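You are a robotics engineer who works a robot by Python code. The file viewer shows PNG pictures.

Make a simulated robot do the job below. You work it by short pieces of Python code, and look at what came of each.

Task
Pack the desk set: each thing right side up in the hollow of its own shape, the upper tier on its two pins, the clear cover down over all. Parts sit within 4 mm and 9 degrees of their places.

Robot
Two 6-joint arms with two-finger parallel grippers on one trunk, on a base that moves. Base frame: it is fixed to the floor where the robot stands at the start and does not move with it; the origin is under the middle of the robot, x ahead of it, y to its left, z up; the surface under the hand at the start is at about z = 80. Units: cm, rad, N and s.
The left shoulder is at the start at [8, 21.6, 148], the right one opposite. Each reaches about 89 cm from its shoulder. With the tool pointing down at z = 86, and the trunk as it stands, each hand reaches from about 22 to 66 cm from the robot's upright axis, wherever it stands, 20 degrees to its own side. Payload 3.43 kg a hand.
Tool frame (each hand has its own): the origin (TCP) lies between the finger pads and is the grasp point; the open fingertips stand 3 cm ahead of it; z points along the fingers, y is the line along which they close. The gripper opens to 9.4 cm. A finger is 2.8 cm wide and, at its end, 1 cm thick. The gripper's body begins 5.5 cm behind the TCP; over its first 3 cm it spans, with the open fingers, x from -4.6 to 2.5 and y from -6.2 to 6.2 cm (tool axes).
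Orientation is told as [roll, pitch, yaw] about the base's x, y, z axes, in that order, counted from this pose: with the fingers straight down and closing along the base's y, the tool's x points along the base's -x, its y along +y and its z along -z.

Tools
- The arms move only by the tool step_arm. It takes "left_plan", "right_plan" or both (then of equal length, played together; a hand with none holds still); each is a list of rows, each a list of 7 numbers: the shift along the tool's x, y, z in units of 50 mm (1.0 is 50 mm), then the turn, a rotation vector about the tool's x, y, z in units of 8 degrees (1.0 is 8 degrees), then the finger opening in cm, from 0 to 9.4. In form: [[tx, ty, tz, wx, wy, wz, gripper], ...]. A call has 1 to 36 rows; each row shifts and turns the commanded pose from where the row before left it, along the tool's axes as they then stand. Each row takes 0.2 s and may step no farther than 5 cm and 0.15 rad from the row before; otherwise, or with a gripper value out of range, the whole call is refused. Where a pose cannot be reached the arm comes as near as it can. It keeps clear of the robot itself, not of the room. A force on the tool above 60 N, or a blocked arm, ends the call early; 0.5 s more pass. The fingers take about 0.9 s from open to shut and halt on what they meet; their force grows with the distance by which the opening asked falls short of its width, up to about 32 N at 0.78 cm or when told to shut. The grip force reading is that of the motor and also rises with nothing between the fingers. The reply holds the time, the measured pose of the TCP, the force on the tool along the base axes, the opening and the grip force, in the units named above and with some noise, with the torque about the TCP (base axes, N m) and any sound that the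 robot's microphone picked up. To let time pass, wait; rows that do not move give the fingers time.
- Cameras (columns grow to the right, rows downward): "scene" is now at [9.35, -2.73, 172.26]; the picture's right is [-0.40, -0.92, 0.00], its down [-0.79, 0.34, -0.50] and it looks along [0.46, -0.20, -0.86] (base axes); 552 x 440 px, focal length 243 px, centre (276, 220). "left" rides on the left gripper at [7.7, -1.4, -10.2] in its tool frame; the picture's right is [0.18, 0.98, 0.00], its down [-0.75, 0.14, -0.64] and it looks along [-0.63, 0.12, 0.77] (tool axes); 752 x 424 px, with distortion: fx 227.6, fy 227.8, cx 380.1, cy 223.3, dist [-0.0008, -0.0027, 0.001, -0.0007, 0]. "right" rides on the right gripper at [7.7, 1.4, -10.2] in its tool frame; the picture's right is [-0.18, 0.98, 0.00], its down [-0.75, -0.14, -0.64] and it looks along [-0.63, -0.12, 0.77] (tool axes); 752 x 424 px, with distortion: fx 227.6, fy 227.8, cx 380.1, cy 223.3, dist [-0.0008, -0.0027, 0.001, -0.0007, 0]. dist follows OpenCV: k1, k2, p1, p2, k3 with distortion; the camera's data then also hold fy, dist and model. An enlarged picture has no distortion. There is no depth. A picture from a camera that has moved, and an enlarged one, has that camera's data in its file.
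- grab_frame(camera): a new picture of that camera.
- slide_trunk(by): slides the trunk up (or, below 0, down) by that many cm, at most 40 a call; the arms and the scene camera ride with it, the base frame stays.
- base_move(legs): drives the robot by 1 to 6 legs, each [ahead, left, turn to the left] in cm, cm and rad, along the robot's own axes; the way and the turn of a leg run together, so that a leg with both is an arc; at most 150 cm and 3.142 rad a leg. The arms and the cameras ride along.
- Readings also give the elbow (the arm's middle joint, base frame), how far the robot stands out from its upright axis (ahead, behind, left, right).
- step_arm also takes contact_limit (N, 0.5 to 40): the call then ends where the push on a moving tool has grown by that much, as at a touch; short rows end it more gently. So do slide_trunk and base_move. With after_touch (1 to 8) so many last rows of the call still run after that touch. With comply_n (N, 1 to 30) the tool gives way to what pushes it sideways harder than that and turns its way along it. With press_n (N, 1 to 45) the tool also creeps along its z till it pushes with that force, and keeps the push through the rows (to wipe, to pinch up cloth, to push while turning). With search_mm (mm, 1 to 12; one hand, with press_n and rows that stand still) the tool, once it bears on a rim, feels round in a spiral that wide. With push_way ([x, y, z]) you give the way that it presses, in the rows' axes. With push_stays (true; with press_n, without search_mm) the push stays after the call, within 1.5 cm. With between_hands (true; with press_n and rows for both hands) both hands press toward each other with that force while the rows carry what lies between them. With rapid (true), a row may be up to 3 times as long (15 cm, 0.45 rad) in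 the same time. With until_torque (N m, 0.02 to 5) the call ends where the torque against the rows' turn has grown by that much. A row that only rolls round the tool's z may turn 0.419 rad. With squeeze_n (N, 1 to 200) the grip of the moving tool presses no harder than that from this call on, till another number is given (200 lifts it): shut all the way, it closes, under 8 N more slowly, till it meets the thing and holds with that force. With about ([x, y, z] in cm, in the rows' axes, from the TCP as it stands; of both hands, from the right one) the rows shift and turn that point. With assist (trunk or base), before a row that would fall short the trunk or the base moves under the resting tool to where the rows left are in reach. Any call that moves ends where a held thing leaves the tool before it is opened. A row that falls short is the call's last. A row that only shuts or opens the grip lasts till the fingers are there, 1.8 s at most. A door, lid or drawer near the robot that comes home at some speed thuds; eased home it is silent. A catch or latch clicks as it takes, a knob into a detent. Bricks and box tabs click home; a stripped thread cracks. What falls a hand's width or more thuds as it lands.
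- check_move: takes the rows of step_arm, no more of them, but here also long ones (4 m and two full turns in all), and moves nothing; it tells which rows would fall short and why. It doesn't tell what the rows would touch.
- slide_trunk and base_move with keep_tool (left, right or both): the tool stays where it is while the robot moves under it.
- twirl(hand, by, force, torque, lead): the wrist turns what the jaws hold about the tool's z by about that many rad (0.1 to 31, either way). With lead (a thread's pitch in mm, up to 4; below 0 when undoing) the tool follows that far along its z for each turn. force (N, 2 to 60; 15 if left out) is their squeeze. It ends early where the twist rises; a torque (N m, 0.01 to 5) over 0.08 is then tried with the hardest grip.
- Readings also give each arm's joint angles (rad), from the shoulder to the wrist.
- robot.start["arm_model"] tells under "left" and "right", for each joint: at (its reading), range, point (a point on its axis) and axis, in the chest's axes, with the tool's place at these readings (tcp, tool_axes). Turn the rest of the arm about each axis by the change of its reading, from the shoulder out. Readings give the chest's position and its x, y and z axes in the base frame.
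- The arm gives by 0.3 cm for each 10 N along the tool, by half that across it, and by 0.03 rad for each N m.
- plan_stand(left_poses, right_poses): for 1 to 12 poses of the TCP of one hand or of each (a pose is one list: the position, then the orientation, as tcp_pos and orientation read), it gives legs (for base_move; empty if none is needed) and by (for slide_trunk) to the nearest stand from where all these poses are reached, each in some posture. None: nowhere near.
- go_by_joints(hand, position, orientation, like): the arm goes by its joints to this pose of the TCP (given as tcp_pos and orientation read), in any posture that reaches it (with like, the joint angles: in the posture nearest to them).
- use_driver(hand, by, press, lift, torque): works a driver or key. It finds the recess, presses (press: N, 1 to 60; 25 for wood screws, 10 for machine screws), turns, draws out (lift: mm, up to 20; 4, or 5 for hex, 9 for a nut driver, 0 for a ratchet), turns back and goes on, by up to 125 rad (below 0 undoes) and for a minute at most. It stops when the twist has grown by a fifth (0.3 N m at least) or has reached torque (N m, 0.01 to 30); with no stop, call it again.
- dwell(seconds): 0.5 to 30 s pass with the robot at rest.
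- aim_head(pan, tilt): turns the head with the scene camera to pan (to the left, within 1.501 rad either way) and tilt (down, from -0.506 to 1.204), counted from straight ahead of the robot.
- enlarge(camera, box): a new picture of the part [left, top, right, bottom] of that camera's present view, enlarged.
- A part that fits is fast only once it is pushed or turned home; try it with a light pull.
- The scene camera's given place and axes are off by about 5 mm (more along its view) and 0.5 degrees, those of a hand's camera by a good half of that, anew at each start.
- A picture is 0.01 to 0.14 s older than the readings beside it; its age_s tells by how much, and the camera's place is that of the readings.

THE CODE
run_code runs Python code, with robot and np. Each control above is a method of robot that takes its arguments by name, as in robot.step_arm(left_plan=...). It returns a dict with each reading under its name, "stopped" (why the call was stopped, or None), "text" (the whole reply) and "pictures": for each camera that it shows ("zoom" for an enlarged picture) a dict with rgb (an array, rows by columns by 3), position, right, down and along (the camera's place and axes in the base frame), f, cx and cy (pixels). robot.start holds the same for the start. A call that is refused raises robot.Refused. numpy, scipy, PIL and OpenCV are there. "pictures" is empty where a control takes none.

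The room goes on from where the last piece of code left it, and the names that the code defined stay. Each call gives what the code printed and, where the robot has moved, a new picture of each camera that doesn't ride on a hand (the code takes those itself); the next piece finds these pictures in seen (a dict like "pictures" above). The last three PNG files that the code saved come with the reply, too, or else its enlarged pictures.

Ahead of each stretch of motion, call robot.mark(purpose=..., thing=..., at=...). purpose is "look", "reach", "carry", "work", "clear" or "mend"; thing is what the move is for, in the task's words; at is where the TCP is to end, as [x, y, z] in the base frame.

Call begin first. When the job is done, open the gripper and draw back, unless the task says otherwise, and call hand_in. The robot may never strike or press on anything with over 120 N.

Request:
begin()

```text
The code runs in /workdir/runs/start0.
t: 0.0
left_tcp_pos: [55.37, 18.9, 104.25]
left_orientation: [0.001, -0.001, 0.0]
left_ft_force: [-0.1, 0.0, -0.5]
left_moment: [-0.03, -0.01, 0.02]
left_width: 9.41
left_grasp_force: 0.1
left_joint angles: [-0.056, 0.375, 0.0, 1.604, 0.0, -1.981, 0.056]
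left_elbow: [24.83, 20.46, 115.69]
right_tcp_pos: [54.96, -24.6, 104.4]
right_orientation: [0.0, 0.001, -0.001]
right_ft_force: [-0.3, 0.0, -0.5]
right_moment: [-0.03, -0.04, 0.01]
right_width: 9.4
right_grasp_force: 0.1
right_joint angles: [0.066, 0.37, 0.0, 1.614, 0.0, -1.984, -0.065]
right_elbow: [24.58, -22.43, 115.53]
trunk travel left (down, up): [-81.1, 2.9]
robot x, y, heading: [-0.11, 0.16, 0.001]
stands out: [59.9, 33.2, 30.4, 30.8]
chest position: [-0.08, 0.0, 148.07]
chest axes: [[1.0, 0.0, -0.0003], [0.0, 1.0, 0.0], [0.0003, 0.0, 1.0]]
head pan, tilt: [-0.408, 1.044]
at 0 s; pictures: scene
```

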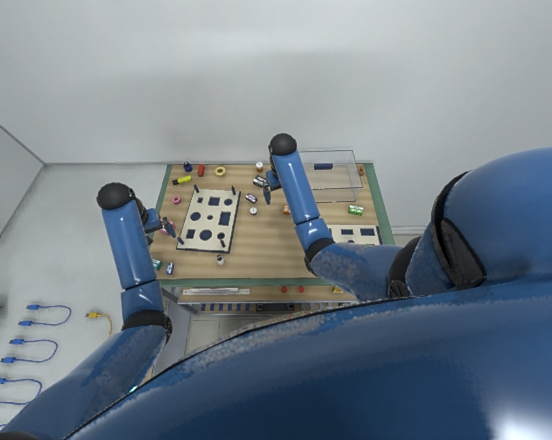

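```python
import numpy as np, cv2, json
from PIL import Image
print(robot.start.keys())
for k,v in robot.start.items():
    if k not in('pictures','text'): print(k,v)
def save(p,name,s=1):
    im=Image.fromarray(np.asarray(p['rgb']).astype(np.uint8))
    if s!=1: im=im.resize((im.width*s,im.height*s),Image.LANCZOS)
    im.save(name)
r=robot.enlarge(camera='scene',box=[145,140,275,290]); z1=r['pictures']['zoom']; print({k:v for k,v in z1.items() if k!='rgb'}, z1['rgb'].shape); save(z1,'z1.png')
r=robot.grab_frame(camera='left'); L0=r['pictures']['left']; save(L0,'l.png',2)
r=robot.grab_frame(camera='right'); R0=r['pictures']['right']; save(R0,'r.png',2)
print({k:v for k,v in R0.items() if k!='rgb'})
```

```text
dict_keys(['stopped', 'text', 't', 'left_tcp_pos', 'left_orientation', 'left_ft_force', 'left_moment', 'left_width', 'left_grasp_force', 'left_joint angles', 'left_elbow', 'right_tcp_pos', 'right_orientation', 'right_ft_force', 'right_moment', 'right_width', 'right_grasp_force', 'right_joint angles', 'right_elbow', 'trunk travel left (down, up)', 'robot x, y, heading', 'stands out', 'chest position', 'chest axes', 'head pan, tilt', 'pictures', 'arm_model'])
stopped None
t 0.0
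left_tcp_pos [55.37, 18.9, 104.25]
left_orientation [0.001, -0.001, 0.0]
left_ft_force [-0.1, 0.0, -0.5]
left_moment [-0.03, -0.01, 0.02]
left_width 9.41
left_grasp_force 0.1
left_joint angles [-0.056, 0.375, 0.0, 1.604, 0.0, -1.981, 0.056]
left_elbow [24.83, 20.46, 115.69]
right_tcp_pos [54.96, -24.6, 104.4]
right_orientation [0.0, 0.001, -0.001]
right_ft_force [-0.3, 0.0, -0.5]
right_moment [-0.03, -0.04, 0.01]
right_width 9.4
right_grasp_force 0.1
right_joint angles [0.066, 0.37, 0.0, 1.614, 0.0, -1.984, -0.065]
right_elbow [24.58, -22.43, 115.53]
trunk travel left (down, up) [-81.1, 2.9]
robot x, y, heading [-0.11, 0.16, 0.001]
stands out [59.9, 33.2, 30.4, 30.8]
chest position [-0.08, 0.0, 148.07]
chest axes [[1.0, 0.0, -0.0003], [0.0, 1.0, 0.0], [0.0003, 0.0, 1.0]]
head pan, tilt [-0.408, 1.044]
arm_model {'left': {'at': [-0.0555, 0.37594, 0.0, 1.60466, 0.0, -1.9806, 0.0555], 'range': [[-1.8675, 1.8675], [-1.15192, 2.16421], [0.0, 0.0], [0.03491, 2.56563], [-2.86234, 2.86234], [-2.00713, 2.00713], [-3.00197, 3.00197]], 'point': [[7.96, 21.56, 10.21], [7.96, 21.56, 0.02], [11.95, 21.34, -10.09], [24.69, 20.63, -32.33], [35.47, 20.03, -31.67], [55.24, 18.93, -23.06], [55.25, 18.93, -30.06]], 'axis': [[-0.0003, 0.0, 1.0], [-0.0555, -0.9985, 0.0], [0.0, 0.0, 0.0], [-0.0555, -0.9985, 0.0], [-0.9157, 0.0509, -0.3987], [-0.0555, -0.9985, 0.0], [-0.0002, 0.0, 1.0]], 'slides': [False, False, False, False, False, False, False], 'tcp': [55.25, 18.94, -43.56], 'tool_axes': [[-1.0, 0.0, -0.0002], [0.0, 1.0, 0.0], [0.0002, 0.0, -1.0]]}, 'right': {'at': [0.06545, 0.36984, 0.0, 1.61426, -0.00017, -1.98392, -0.06545], 'range': [[-1.8675, 1.8675], [-1.15192, 2.16421], [0.0, 0.0], [0.03491, 2.56563], [-2.86234, 2.86234], [-2.00713, 2.00713], [-3.00197, 3.00197]], 'point': [[7.96, -21.56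, 10.21], [7.96, -21.56, 0.02], [11.89, -21.82, -10.11], [24.48, -22.64, -32.43], [35.25, -23.35, -31.74], [54.99, -24.64, -23.06], [54.99, -24.64, -30.06]], 'axis': [[0.0003, 0.0, -1.0], [-0.0654, -0.9979, 0.0], [0.0, 0.0, 0.0], [-0.0654, -0.9979, 0.0], [0.9138, -0.0599, 0.4017], [-0.0654, -0.9979, 0.0001], [0.0002, -0.0001, -1.0]], 'slides': [False, False, False, False, False, False, False], 'tcp': [54.99, -24.65, -43.56], 'tool_axes': [[-1.0, 0.0001, -0.0002], [0.0001, 1.0, -0.0001], [0.0002, -0.0001, -1.0]]}}
{'position': array([  9.35,  -2.73, 172.26]), 'right': array([-3.968e-01, -9.179e-01,  1.000e-04]), 'down': array([-0.7932,  0.3428, -0.5033]), 'along': array([ 0.462 , -0.1998, -0.8641]), 'f': 714.0, 'cx': 469.6, 'cy': 234.7, 'age_s': 0.113} (440, 552, 3)
{'position': array([ 47.28, -23.14, 114.51]), 'right': array([0.1829, 0.9831, 0.0022]), 'down': array([ 0.7537, -0.1417,  0.6418]), 'along': array([ 0.6313, -0.1158, -0.7669]), 'f': 227.6, 'cx': 380.1, 'cy': 223.3, 'fy': 227.8, 'dist': array([-0.0008, -0.0027,  0.001 , -0.0007,  0.    ]), 'model': 'radial', 'age_s': 0.104}
at 0 s; pictures: z1.png, l.png, r.png
```

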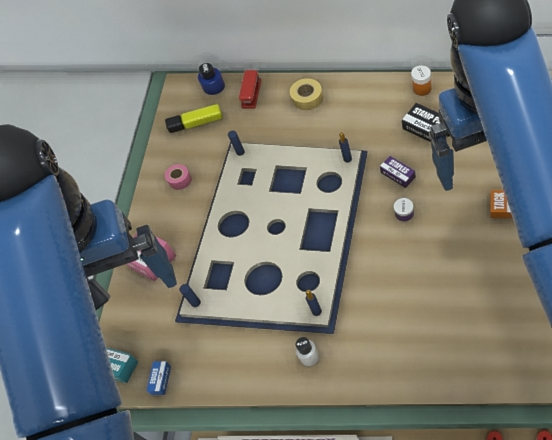

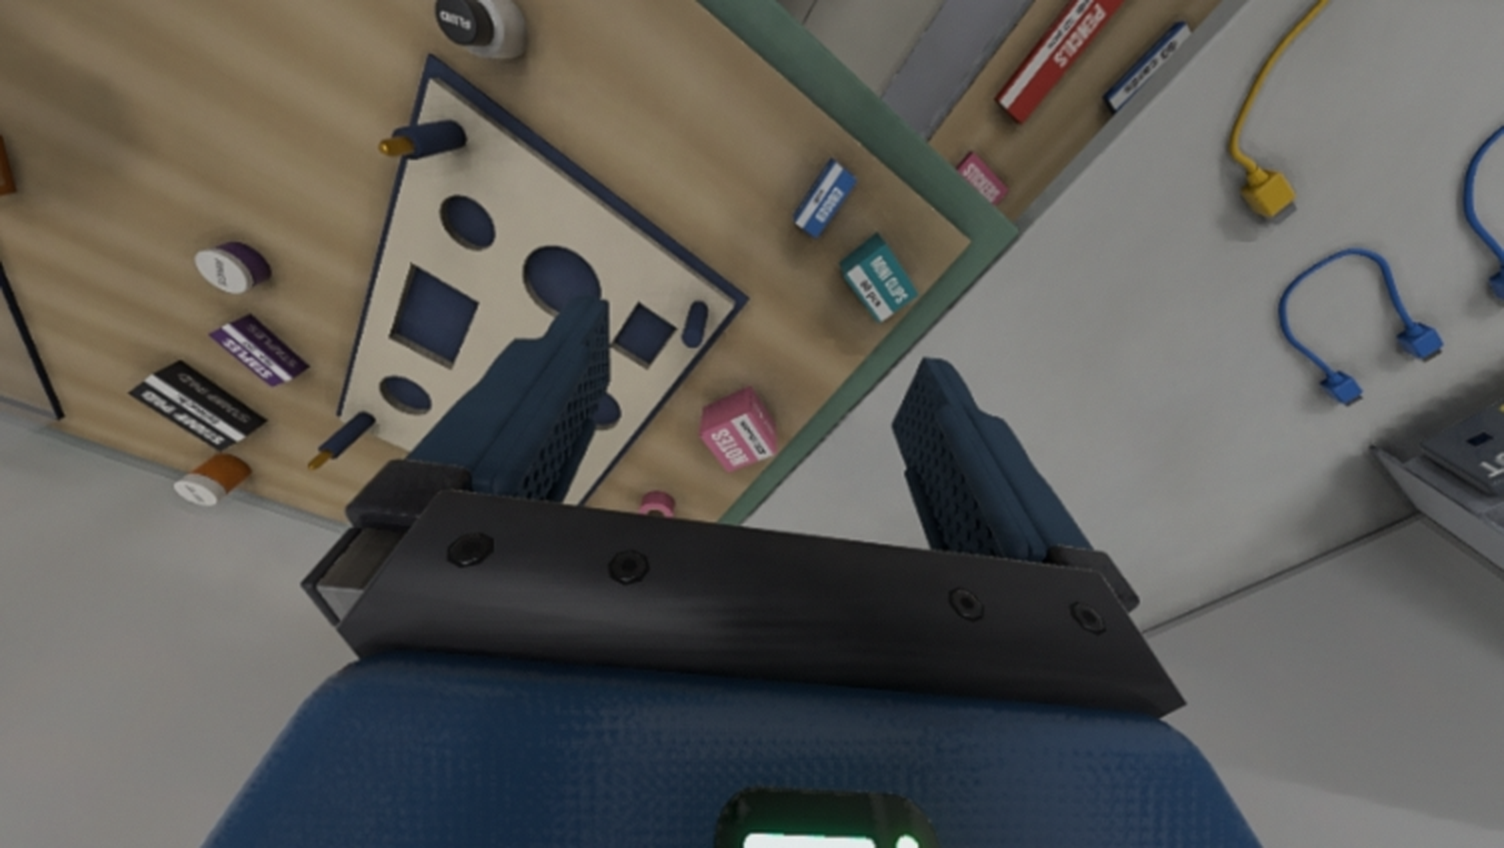

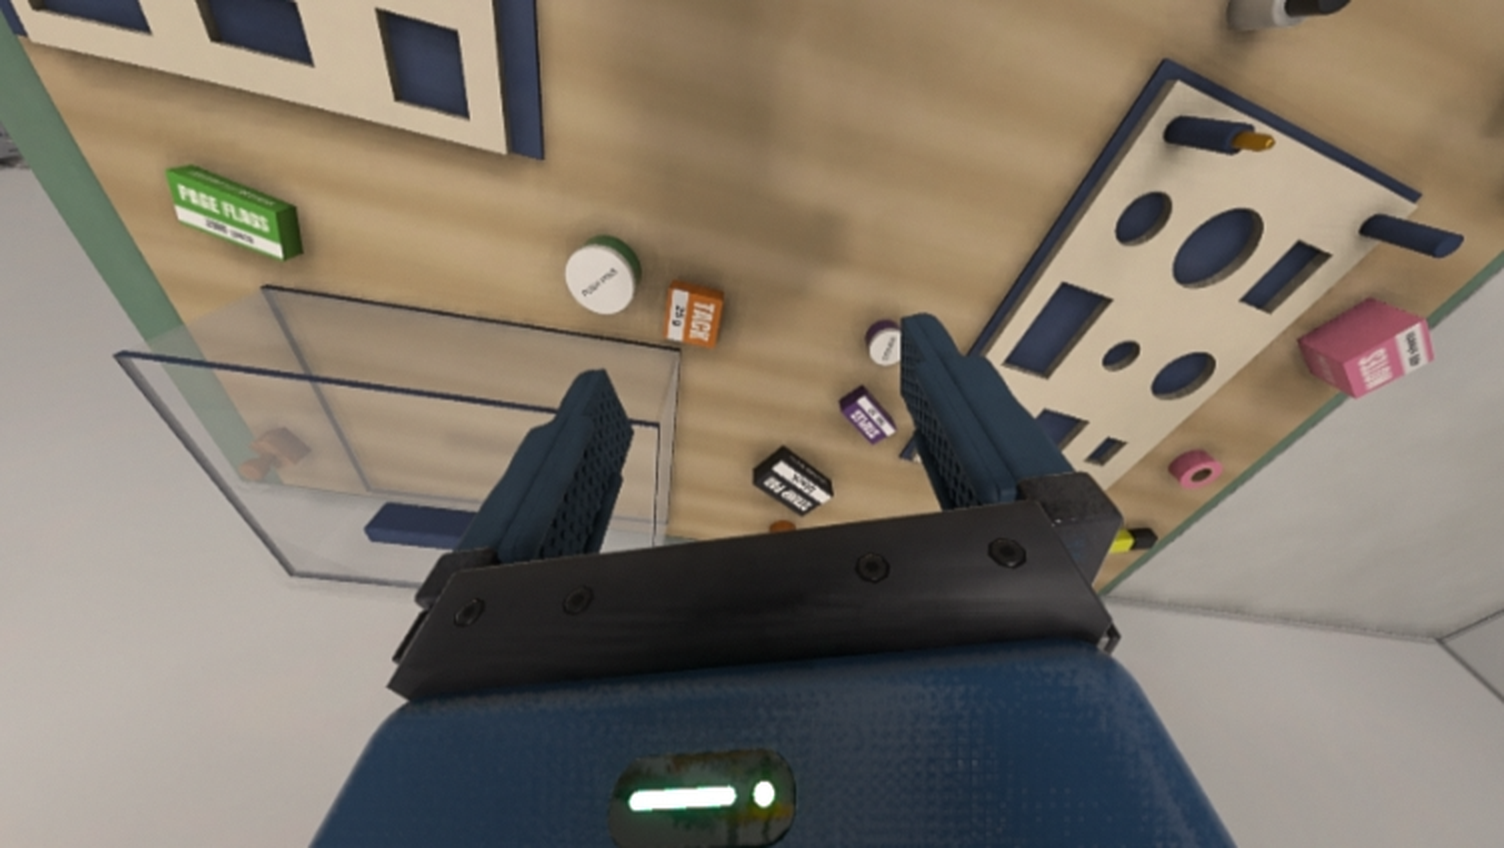

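```python
def zoom(cam,box,name=None,s=1):
    r=robot.enlarge(camera=cam,box=box); p=r['pictures']['zoom']
    if name: save(p,name,s)
    return p
z2=zoom('scene',[265,140,405,260],'z2.png',2)
z3=zoom('scene',[155,150,265,238],'z3.png',2)
z4=zoom('scene',[145,205,255,293],'z4.png',2)
```

```text
at 0 s; pictures: z2.png, z3.png, z4.png
```

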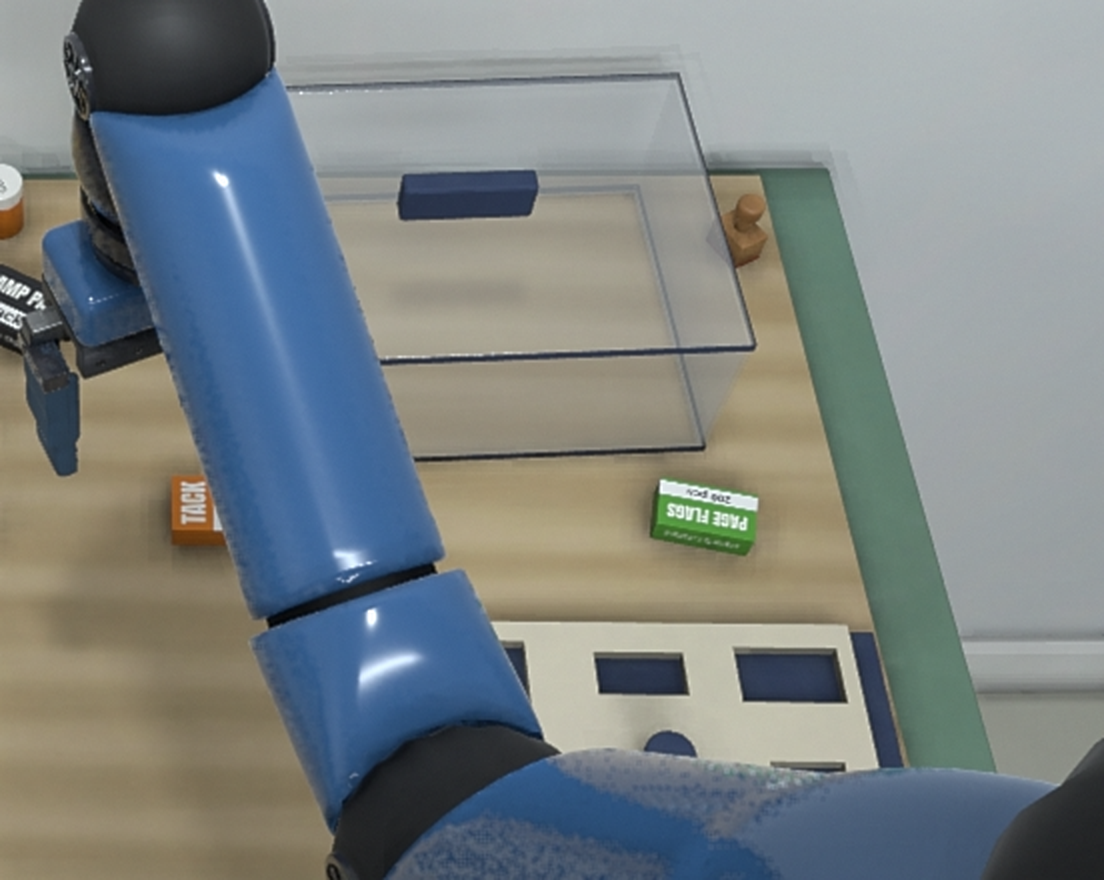

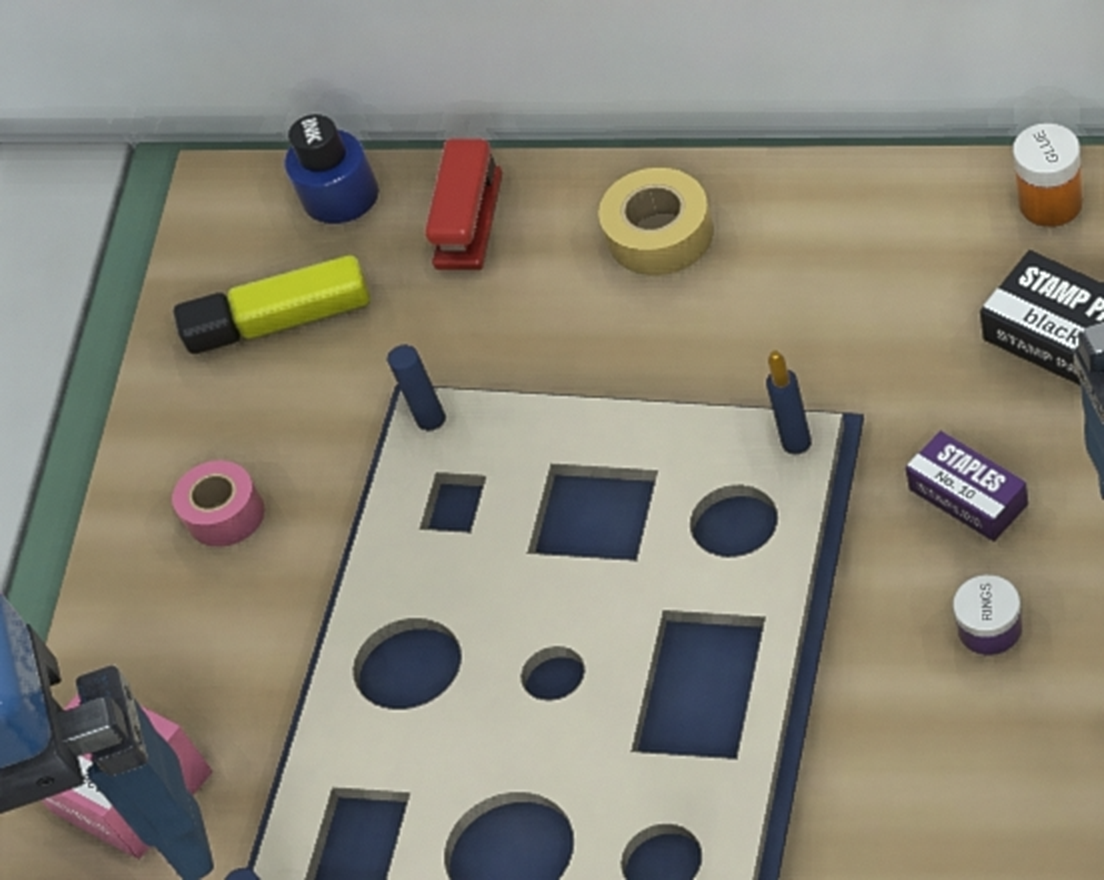

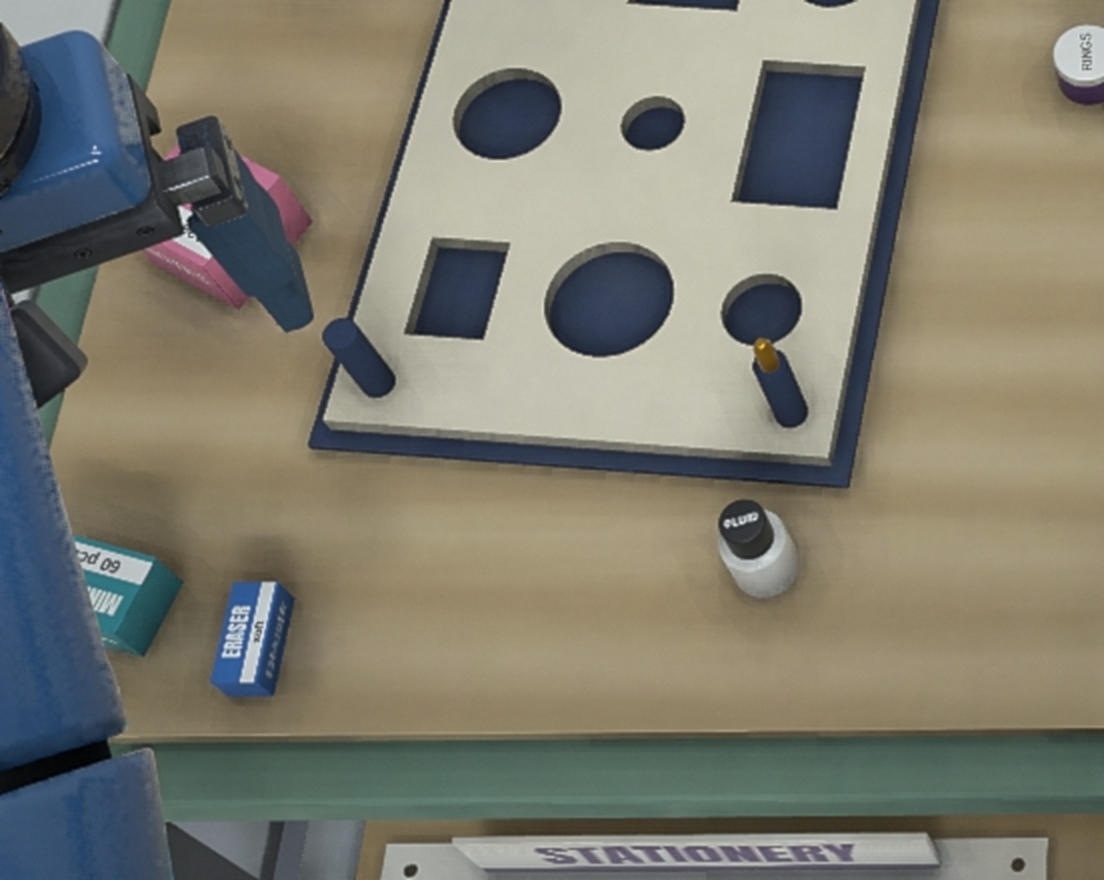

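```python
from scipy.spatial.transform import Rotation as Rot
def ray(p,u,v):
    x=(u-p['cx'])/p['f']; y=(v-p['cy'])/p.get('fy',p['f'])
    if 'dist' in p:
        K=np.array([[p['f'],0,p['cx']],[0,p['fy'],p['cy']],[0,0,1.]])
        x,y=cv2.undistortPoints(np.array([[[u,v]]],float),K,np.array(p['dist'],float))[0,0]
    d=x*np.array(p['right'])+y*np.array(p['down'])+np.array(p['along'])
    return np.array(p['position'],float),d/np.linalg.norm(d)
def onz(p,u,v,z):
    o,d=ray(p,u,v); return o+d*(z-o[2])/d[2]
def proj(p,P):
    P=np.asarray(P,float); q=P-np.array(p['position'])
    Z=q@np.array(p['along']); x=q@np.array(p['right'])/Z; y=q@np.array(p['down'])/Z
    if 'dist' in p:
        k1,k2,p1,p2,k3=p['dist']; r2=x*x+y*y; f=1+k1*r2+k2*r2*r2
        x,y=x*f+2*p1*x*y+p2*(r2+2*x*x), y*f+p1*(r2+2*y*y)+2*p2*x*y
    return np.stack([p['cx']+p['f']*x,p['cy']+p.get('fy',p['f'])*y],-1)
def tri(obs):
    A=np.zeros((3,3));b=np.zeros(3)
    rs=[ray(*o) for o in obs]
    for o,d in rs:
        M=np.eye(3)-np.outer(d,d);A+=M;b+=M@o
    X=np.linalg.solve(A,b)
    return X,[round(float(np.linalg.norm(np.cross(X-o,d))),2) for o,d in rs]
# tray base corners, near right & near left
print(tri([(z4,849/2,487/2),(L0,430/2,54/2),(R0,1166/2,59/2)]))
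print(tri([(z4,309/2,447/2),(L0,748/2,299/2),(R0,1421/2,196/2)]))
print(tri([(z4,764/2,343/2),(L0,381/2,147/2),(R0,1272/2,143/2)]))
print(tri([(z4,830/2,459/2),(L0,429/2,74/2),(R0,1176/2,79/2)]))
S0=robot.start['pictures']['scene']
for uv in [(178,151),(1100,146)]: print(onz(z3,uv[0]/2,uv[1]/2,80))
for uv in [(108,741),(1100,731)]: print(onz(z4,uv[0]/2,uv[1]/2,80))
for uv in [(761,175),(908,765)]: print(onz(z2,uv[0]/2,uv[1]/2,80))
```

```text
(array([50.82615353, -0.55642982, 81.28071061]), [0.17, 0.33, 0.17])
(array([61.30697961, 19.0529086 , 81.13825262]), [0.13, 0.21, 0.1])
(array([54.1798799 ,  0.40325399, 88.90387136]), [0.18, 0.32, 0.15])
(array([51.73248519, -0.30068312, 82.26082527]), [0.25, 0.41, 0.2])
[108.84405406  11.1365988   80.        ]
[ 90.68587208 -31.72781994  80.        ]
[52.90828993 28.83686919 80.        ]
[38.14802651 -6.29428629 80.        ]
[ 71.30121395 -77.81682411  80.        ]
[ 30.27908612 -60.35085032  80.        ]
at 0 s; pictures: none, as the robot has not moved
```

```python
TH=-0.40
RB=np.array([[np.cos(TH),-np.sin(TH),0],[np.sin(TH),np.cos(TH),0],[0,0,1]])
def B2W(P): return np.asarray(P,float)@RB.T
def W2B(P): return np.asarray(P,float)@RB
def ortho(p,z,x0,x1,y0,y1,s=12,grid=5,frame=None):
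    # picture: up = +xB, left = +yB
    xs=x1-(np.arange(int((x1-x0)*s))+.5)/s; ys=y1-(np.arange(int((y1-y0)*s))+.5)/s
    X,Y=np.meshgrid(xs,ys,indexing='ij')
    P=np.stack([X,Y,np.full_like(X,z)],-1)
    P=B2W(P) if frame is None else frame(P)
    uv=proj(p,P).astype(np.float32)
    behind=((P-np.array(p['position']))@np.array(p['along']))<1
    uv[behind]=-100
    im=cv2.remap(np.asarray(p['rgb']).astype(np.uint8),uv[...,0],uv[...,1],cv2.INTER_CUBIC)
    if grid:
        im=im.copy()
        for x in np.arange(np.ceil(x0/grid)*grid,x1,grid):
            r=int((x1-x)*s); cv2.line(im,(0,r),(8,r),(255,0,0),1); cv2.putText(im,'%g'%x,(10,r+4),0,0.4,(255,0,0),1)
            for y in np.arange(np.ceil(y0/grid)*grid,y1,grid):
                cv2.circle(im,(int((y1-y)*s),r),1,(255,0,0),-1)
        for y in np.arange(np.ceil(y0/grid)*grid,y1,grid):
            c=int((y1-y)*s); cv2.line(im,(c,0),(c,8),(255,0,0),1); cv2.putText(im,'%g'%y,(c-8,20),0,0.4,(255,0,0),1)
    return im
def show(im,name): Image.fromarray(im).save(name)
zz=zoom('scene',[140,120,410,335])
show(ortho(zz,82,30,102,-52,60,12),'o1.png')
show(ortho(R0,82,30,102,-52,60,12),'o2.png')
```

```text
at 0 s; pictures: o1.png, o2.png
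```

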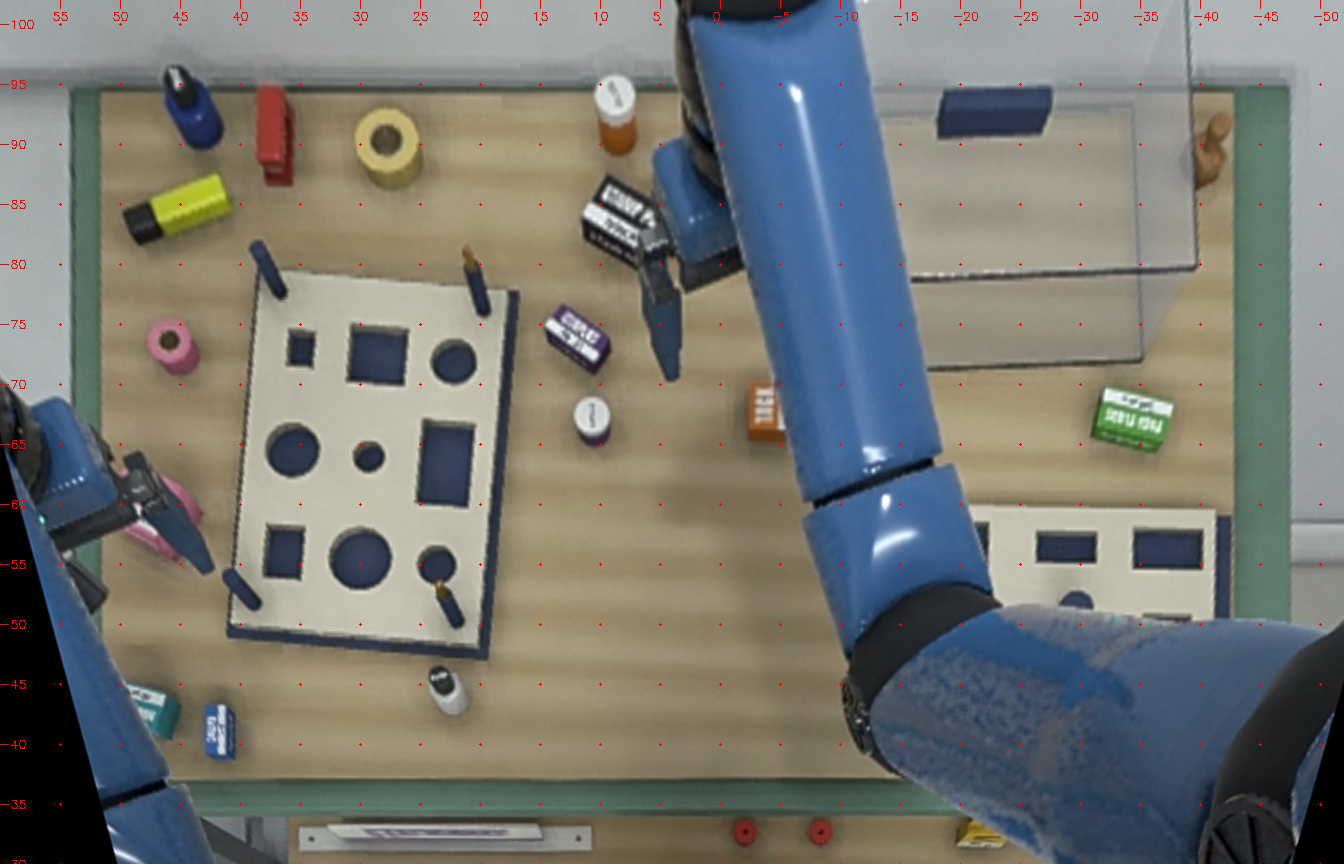

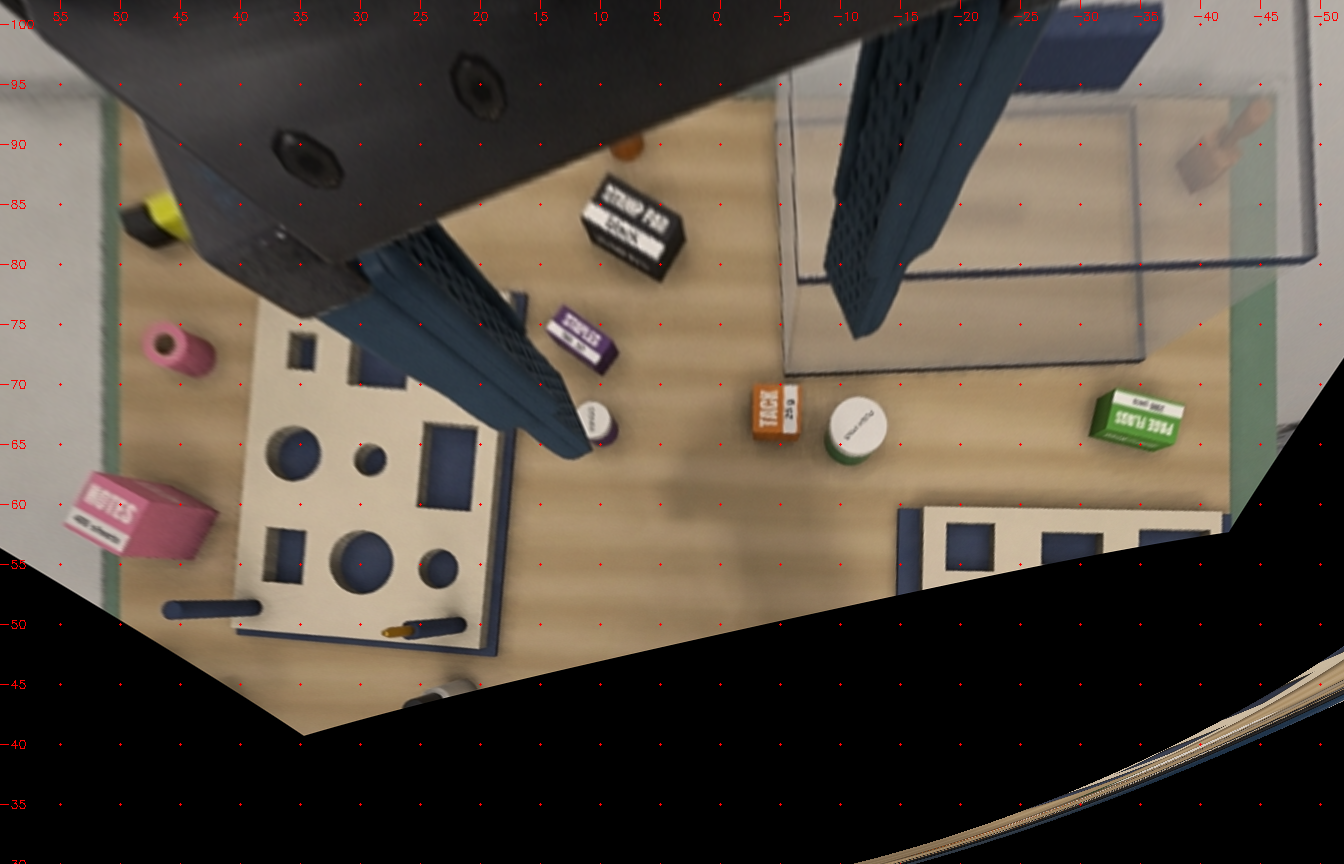

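```python
z5=zoom('scene',[130,255,380,400],'z5.png',2)
z6=zoom('left',[380,0,650,200],'z6.png',2)
for P in [(90,43,84),(88,-39,84),(42,42,84),(82,-20,95),(63,29,95)]:
    W=B2W(P)
    for h in('left','right'):
        try:
            r=robot.plan_stand(**{h+'_poses':[list(W)+[0,0,TH]]}); print(P,h,r['text'][:300])
        except Exception as e: print(e)
```

```text
(90, 43, 84) left legs: None
by: None
(90, 43, 84) right legs: None
by: None
(88, -39, 84) left legs: [[15.0, -97.5, 0.0]]
by: -10.0
(88, -39, 84) right legs: [[0.0, -22.5, 0.0]]
by: -30.0
(42, 42, 84) left legs: []
by: -20.0
(42, 42, 84) right legs: [[15.0, 15.0, 0.0]]
by: -10.0
(82, -20, 95) left legs: [[22.5, -97.5, 0.0]]
by: 0.0
(82, -20, 95) right legs: [[7.5, 0.0, 0.0]]
by: -20.0
(63, 29, 95) left legs: [[7.5, -7.5, 0.0], [0.0, 0.0, -0.262]]
by: -10.0
(63, 29, 95) right legs: [[15.0, 15.0, 0.0]]
by: -10.0
at 0 s; pictures: scene, z5.png, z6.png
```

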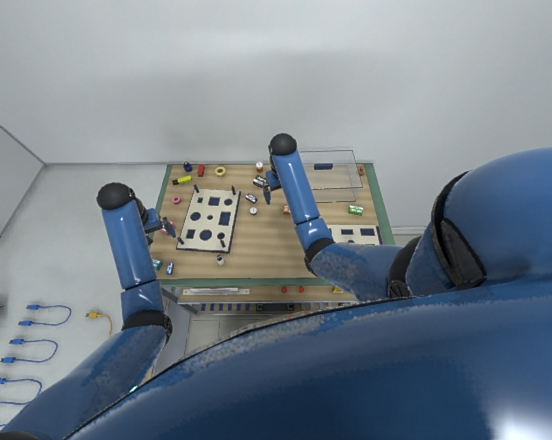

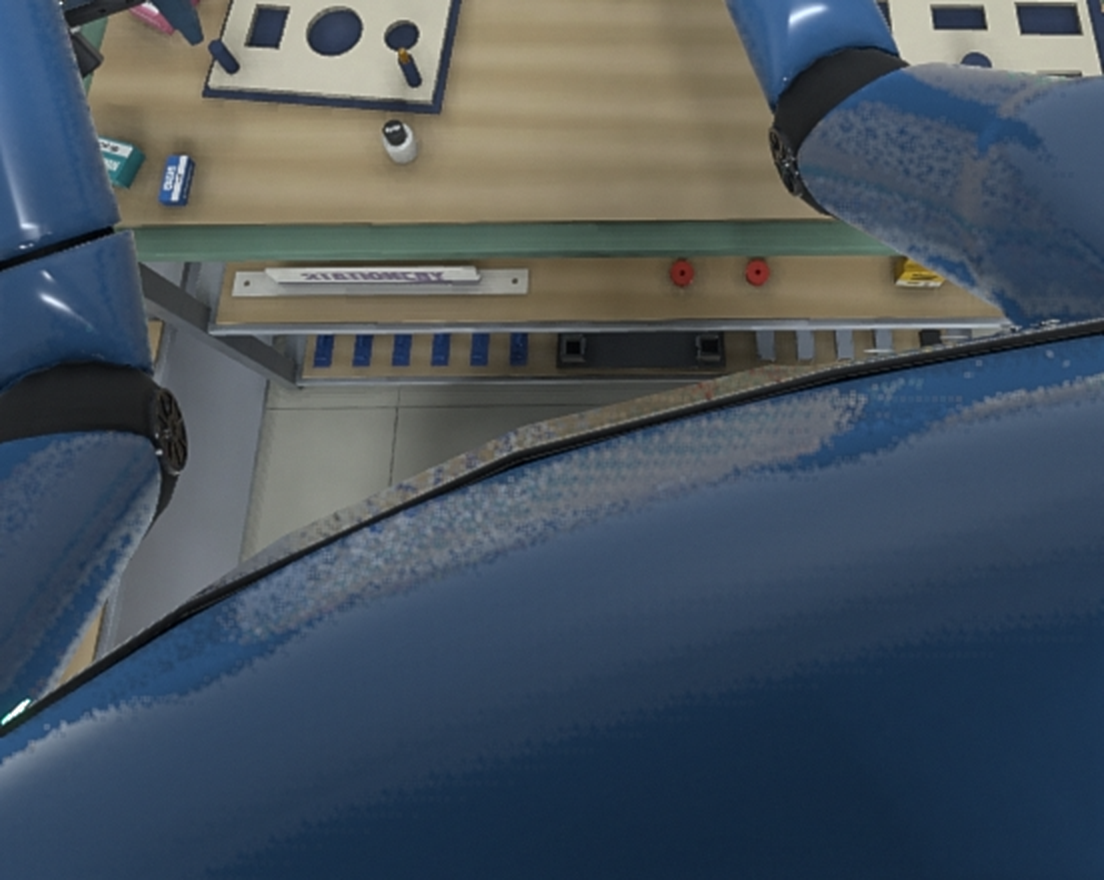

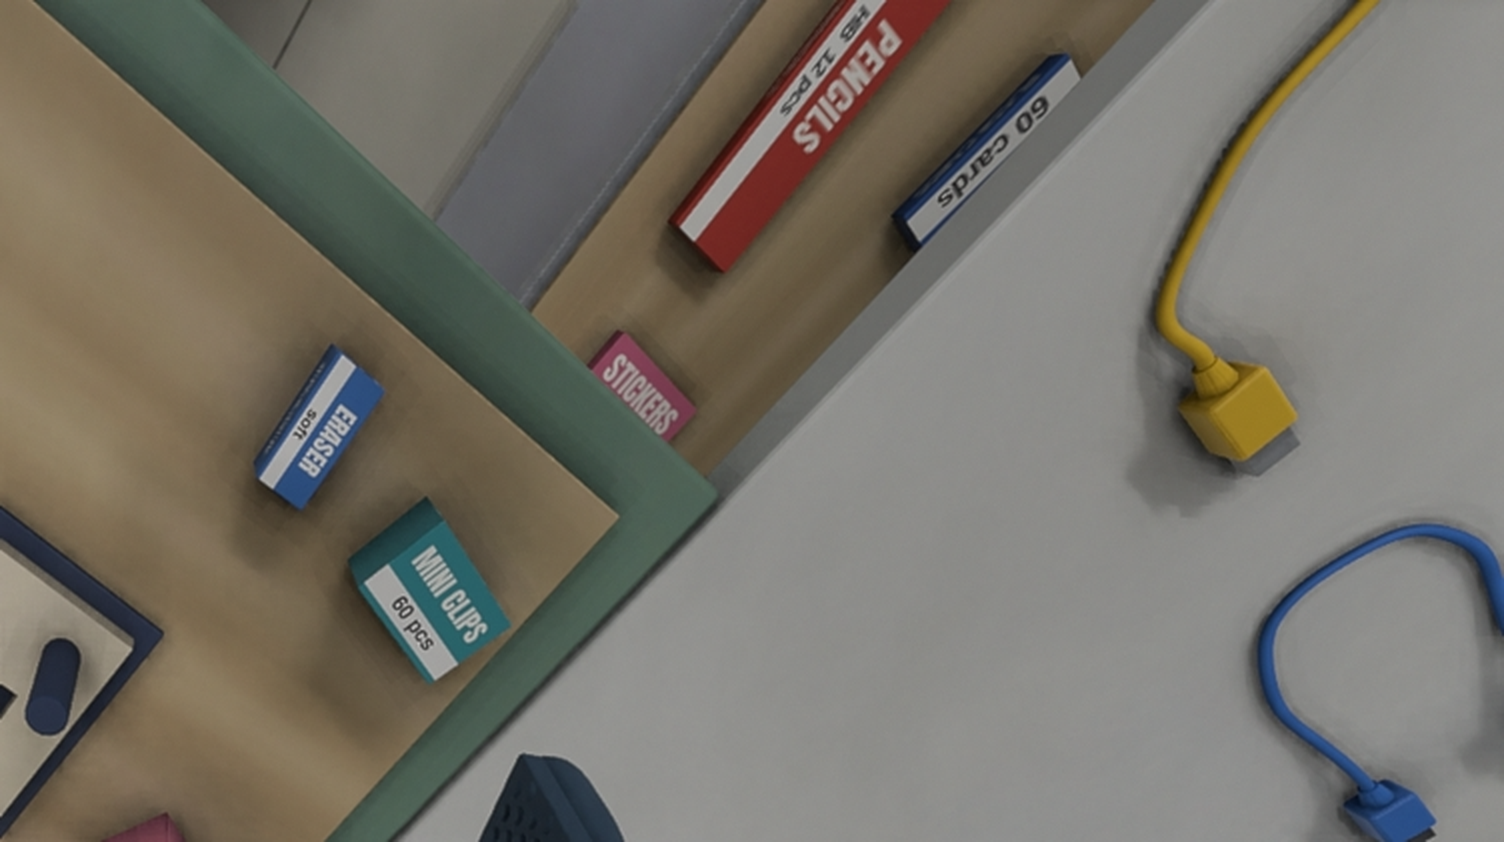

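```python
import time
for uv in [(300,386),(215,328),(600,326),(600,380),(600,258),(262,402),(247,560)]:
    print(uv,[np.round(W2B(onz(z5,uv[0]/2,uv[1]/2,z)),1) for z in (0,15,45,80)])
def stand_of(r):
    x=y=h=0
    for a,l,t in r['legs']:
        x+=a*np.cos(h)-l*np.sin(h); y+=a*np.sin(h)+l*np.cos(h); h+=t
    return np.round(W2B([x,y,0])[:2],1),round(np.degrees(h-TH)),r['by']
t0=time.time()
for xb in (78,82,86,89,92):
  for yb in (45,37,25,10,-5):
    W=B2W((xb,yb,84))
    r=robot.plan_stand(left_poses=[list(W)+[0,0,TH]])
    print(xb,yb, None if r['legs'] is None else (stand_of(r),r['legs']))
print(time.time()-t0)
```

```text
(300, 386) [array([36.9, 53. ,  0. ]), array([34.5, 48.5, 15. ]), array([29.8, 39.4, 45. ]), array([24.2, 28.9, 80. ])]
(215, 328) [array([45.5, 67.4,  0. ]), array([42.4, 61.7, 15. ]), array([36.1, 50.1, 45. ]), array([28.8, 36.6, 80. ])]
(600, 326) [array([45.3,  7.8,  0. ]), array([42.2,  7.2, 15. ]), array([36.,  6., 45.]), array([28.8,  4.7, 80. ])]
(600, 380) [array([37.4,  7.7,  0. ]), array([35. ,  7.1, 15. ]), array([30.1,  6. , 45. ]), array([24.5,  4.6, 80. ])]
(600, 258) [array([55.8,  7.9,  0. ]), array([51.8,  7.3, 15. ]), array([43.8,  6.1, 45. ]), array([34.4,  4.8, 80. ])]
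(262, 402) [array([34.7, 58.3,  0. ]), array([32.5, 53.3, 15. ]), array([28.1, 43.4, 45. ]), array([23.1, 31.8, 80. ])]
(247, 560) [array([13.9, 56.9,  0. ]), array([13.5, 52. , 15. ]), array([12.8, 42.3, 45. ]), array([11.9, 31. , 80. ])]
78 45 ((array([12. , 29.5]), -7, -20.0), [[22.5, 22.5, 0.0], [0.0, 0.0, -0.524]])
78 37 ((array([10.9, 12.7]), -7, -20.0), [[15.0, 7.5, 0.0], [0.0, 0.0, -0.524]])
78 25 ((array([ 9.8, -4. ]), -7, -30.0), [[7.5, -7.5, 0.0], [0.0, 0.0, -0.524]])
78 10 ((array([ 9.8, -4. ]), -7, -30.0), [[7.5, -7.5, 0.0], [0.0, 0.0, -0.524]])
78 -5 ((array([  5.8, -13.8]), -37, -20.0), [[0.0, -15.0, 0.0], [0.0, 0.0, -1.047]])
82 45 ((array([12. , 29.5]), -7, -30.0), [[22.5, 22.5, 0.0], [0.0, 0.0, -0.524]])
82 37 ((array([10.9, 12.7]), -7, -30.0), [[15.0, 7.5, 0.0], [0.0, 0.0, -0.524]])
82 25 ((array([4. , 9.8]), -37, -30.0), [[7.5, 7.5, 0.0], [0.0, 0.0, -1.047]])
82 10 ((array([ 12.7, -10.9]), -7, -30.0), [[7.5, -15.0, 0.0], [0.0, 0.0, -0.524]])
82 -5 ((array([ 12.7, -10.9]), -7, -30.0), [[7.5, -15.0, 0.0], [0.0, 0.0, -0.524]])
86 45 None
86 37 None
86 25 None
86 10 ((array([ 12.7, -10.9]), -7, -30.0), [[7.5, -15.0, 0.0], [0.0, 0.0, -0.524]])
86 -5 ((array([  5.8, -13.8]), -37, -30.0), [[0.0, -15.0, 0.0], [0.0, 0.0, -1.047]])
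89 45 None
89 37 None
89 25 None
89 10 None
89 -5 None
92 45 None
92 37 None
92 25 None
92 10 None
92 -5 None
19.27018165588379
at 0 s; pictures: scene
```

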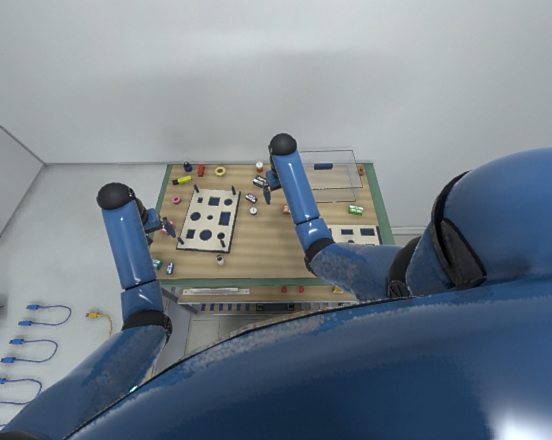

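```python
t0=time.time()
for i in range(4):
    r=robot.enlarge(camera='left',box=[100,0,288,106]); p=r['pictures']['zoom']
    print([k for k in r.keys()][:6], p['position'],p['along'],p['f'],p['cx'],p['cy'],p['rgb'].shape, p.keys())
print(r['text'])
r=robot.grab_frame(camera='left'); print(r['text']); print(r.keys())
print(time.time()-t0)
r=robot.check_move(left_plan=[[0,0,0,0,0,0,9.4]]); print(r['text'])
```

```text
['stopped', 'text', '3.79 times; it has an f, cx and cy of its own', 'pictures'] [ 47.7   17.56 114.43] [ 0.6317  0.1185 -0.7661] 863.6 1092.4 866.4 (421, 752, 3) dict_keys(['position', 'right', 'down', 'along', 'f', 'cx', 'cy', 'age_s', 'rgb'])
['stopped', 'text', '3.79 times; it has an f, cx and cy of its own', 'pictures'] [ 47.7   17.56 114.43] [ 0.6317  0.1185 -0.7661] 863.6 1092.4 866.4 (421, 752, 3) dict_keys(['position', 'right', 'down', 'along', 'f', 'cx', 'cy', 'age_s', 'rgb'])
['stopped', 'text', '3.79 times; it has an f, cx and cy of its own', 'pictures'] [ 47.7   17.56 114.43] [ 0.6317  0.1185 -0.7661] 863.6 1092.4 866.4 (421, 752, 3) dict_keys(['position', 'right', 'down', 'along', 'f', 'cx', 'cy', 'age_s', 'rgb'])
['stopped', 'text', '3.79 times; it has an f, cx and cy of its own', 'pictures'] [ 47.7   17.56 114.43] [ 0.6317  0.1185 -0.7661] 863.6 1092.4 866.4 (421, 752, 3) dict_keys(['position', 'right', 'down', 'along', 'f', 'cx', 'cy', 'age_s', 'rgb'])
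3.79 times; it has an f, cx and cy of its own
taken
dict_keys(['stopped', 'text', 'taken', 'pictures'])
5.182031869888306
every row is in reach
at 0 s; pictures: scene, 049_zoom.png, 050_zoom.png, 051_zoom.png
```

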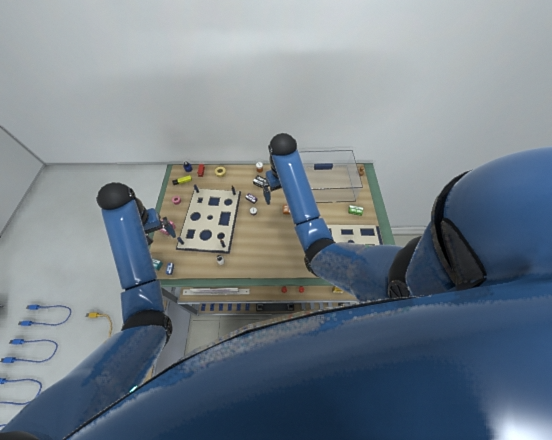

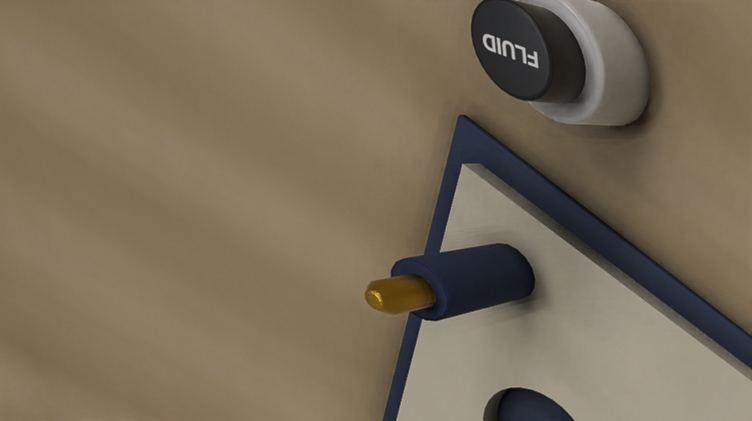

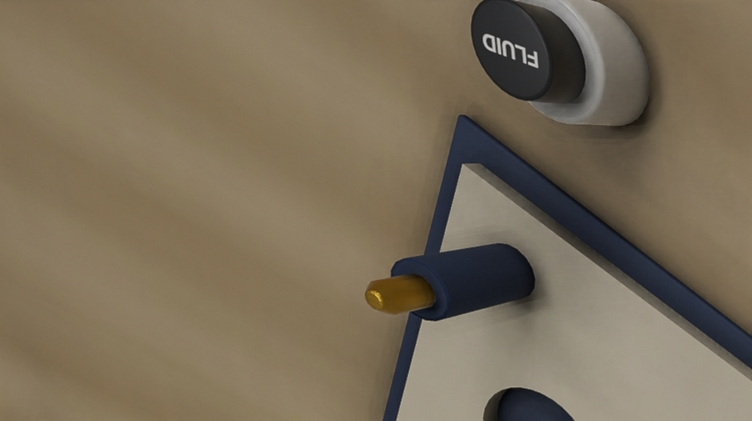

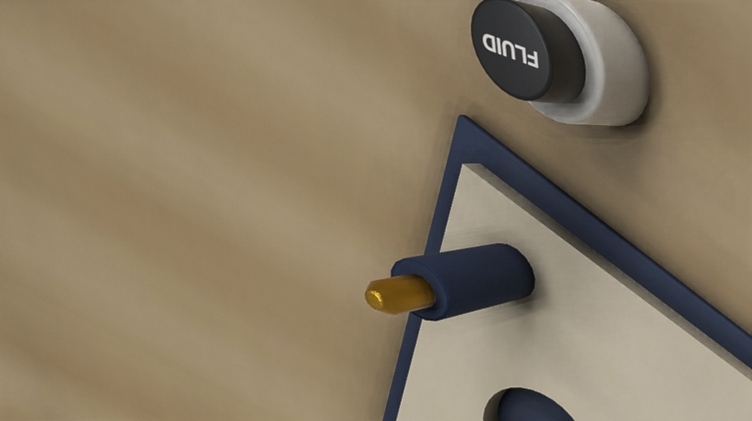

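```python
import pickle,os
def hires(cam,k=3.5,box=None):
    W,H=(552,440) if cam=='scene' else (752,424)
    f0,cx0,cy0=(243.,276.,220.) if cam=='scene' else (227.6,380.1,223.3)
    if box is None: box=[0,0,W,H if cam=='scene' else 320]
    l,t,r_,b=[float(x) for x in box]; l=max(l,0);t=max(t,0);r_=min(r_,W);b=min(b,H)
    tw,th=W/k,H/k
    nx=max(1,int(np.ceil((r_-l-tw)/(tw*0.94)))+1); ny=max(1,int(np.ceil((b-t-th)/(th*0.94)))+1)
    xs=np.linspace(l,r_-tw,nx) if nx>1 else [min(max((l+r_-tw)/2,0),W-tw)]
    ys=np.linspace(t,b-th,ny) if ny>1 else [min(max((t+b-th)/2,0),H-th)]
    l,r_,t,b=xs[0],xs[-1]+tw,ys[0],ys[-1]+th
    F=f0*k; CX=(cx0-l)*k; CY=(cy0-t)*k; w=int((r_-l)*k); h=int((b-t)*k)
    acc=np.zeros((h,w,3),np.float32); wt=np.zeros((h,w),np.float32)
    for y in ys:
        for x in xs:
            bx=[int(round(x)),int(round(y)),min(W,int(round(x+tw))),min(H,int(round(y+th)))]
            p=robot.enlarge(camera=cam,box=bx)['pictures']['zoom']
            s=F/p['f']; M=np.array([[s,0,CX-s*p['cx']+.5*s-.5],[0,s,CY-s*p['cy']+.5*s-.5]])
            im=np.asarray(p['rgb']).astype(np.float32); hh,ww=im.shape[:2]
            m=np.minimum.outer(np.minimum(np.arange(hh),np.arange(hh)[::-1]),np.minimum(np.arange(ww),np.arange(ww)[::-1])).astype(np.float32)
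            m=np.clip(m/20,0,1)**2
            mm=cv2.warpAffine(m,M,(w,h),flags=cv2.INTER_LINEAR)
            acc+=cv2.warpAffine(im,M,(w,h),flags=cv2.INTER_CUBIC,borderMode=cv2.BORDER_REPLICATE)*mm[...,None]; wt+=mm
    out=np.clip(acc/np.maximum(wt,1e-6)[...,None],0,255).astype(np.uint8)
    return dict(rgb=out,position=np.array(p['position']),right=np.array(p['right']),down=np.array(p['down']),along=np.array(p['along']),f=F,cx=CX-.5,cy=CY-.5,cam=cam)
PIC={}
t0=time.time()
PIC['s0']=hires('scene',6,[145,140,400,290])
PIC['l0']=hires('left',4,[0,0,520,300])
PIC['r0']=hires('right',4,[0,0,752,310])
for k in('l0','r0'):
    h='left' if k[0]=='l' else 'right'
    PIC[k]['tcp']=(robot.start[h+'_tcp_pos'],robot.start[h+'_orientation'])
print(time.time()-t0,[v['rgb'].shape for v in PIC.values()])
save(PIC['s0'],'a.png'); save(PIC['l0'],'b.png'); show(cv2.resize(PIC['r0']['rgb'],None,fx=.66,fy=.66,interpolation=cv2.INTER_AREA),'c.png')
```

```text
68.11441588401794 [(900, 1530, 3), (1200, 2080, 3), (1240, 3008, 3)]
at 0 s; pictures: a.png, c.png
```

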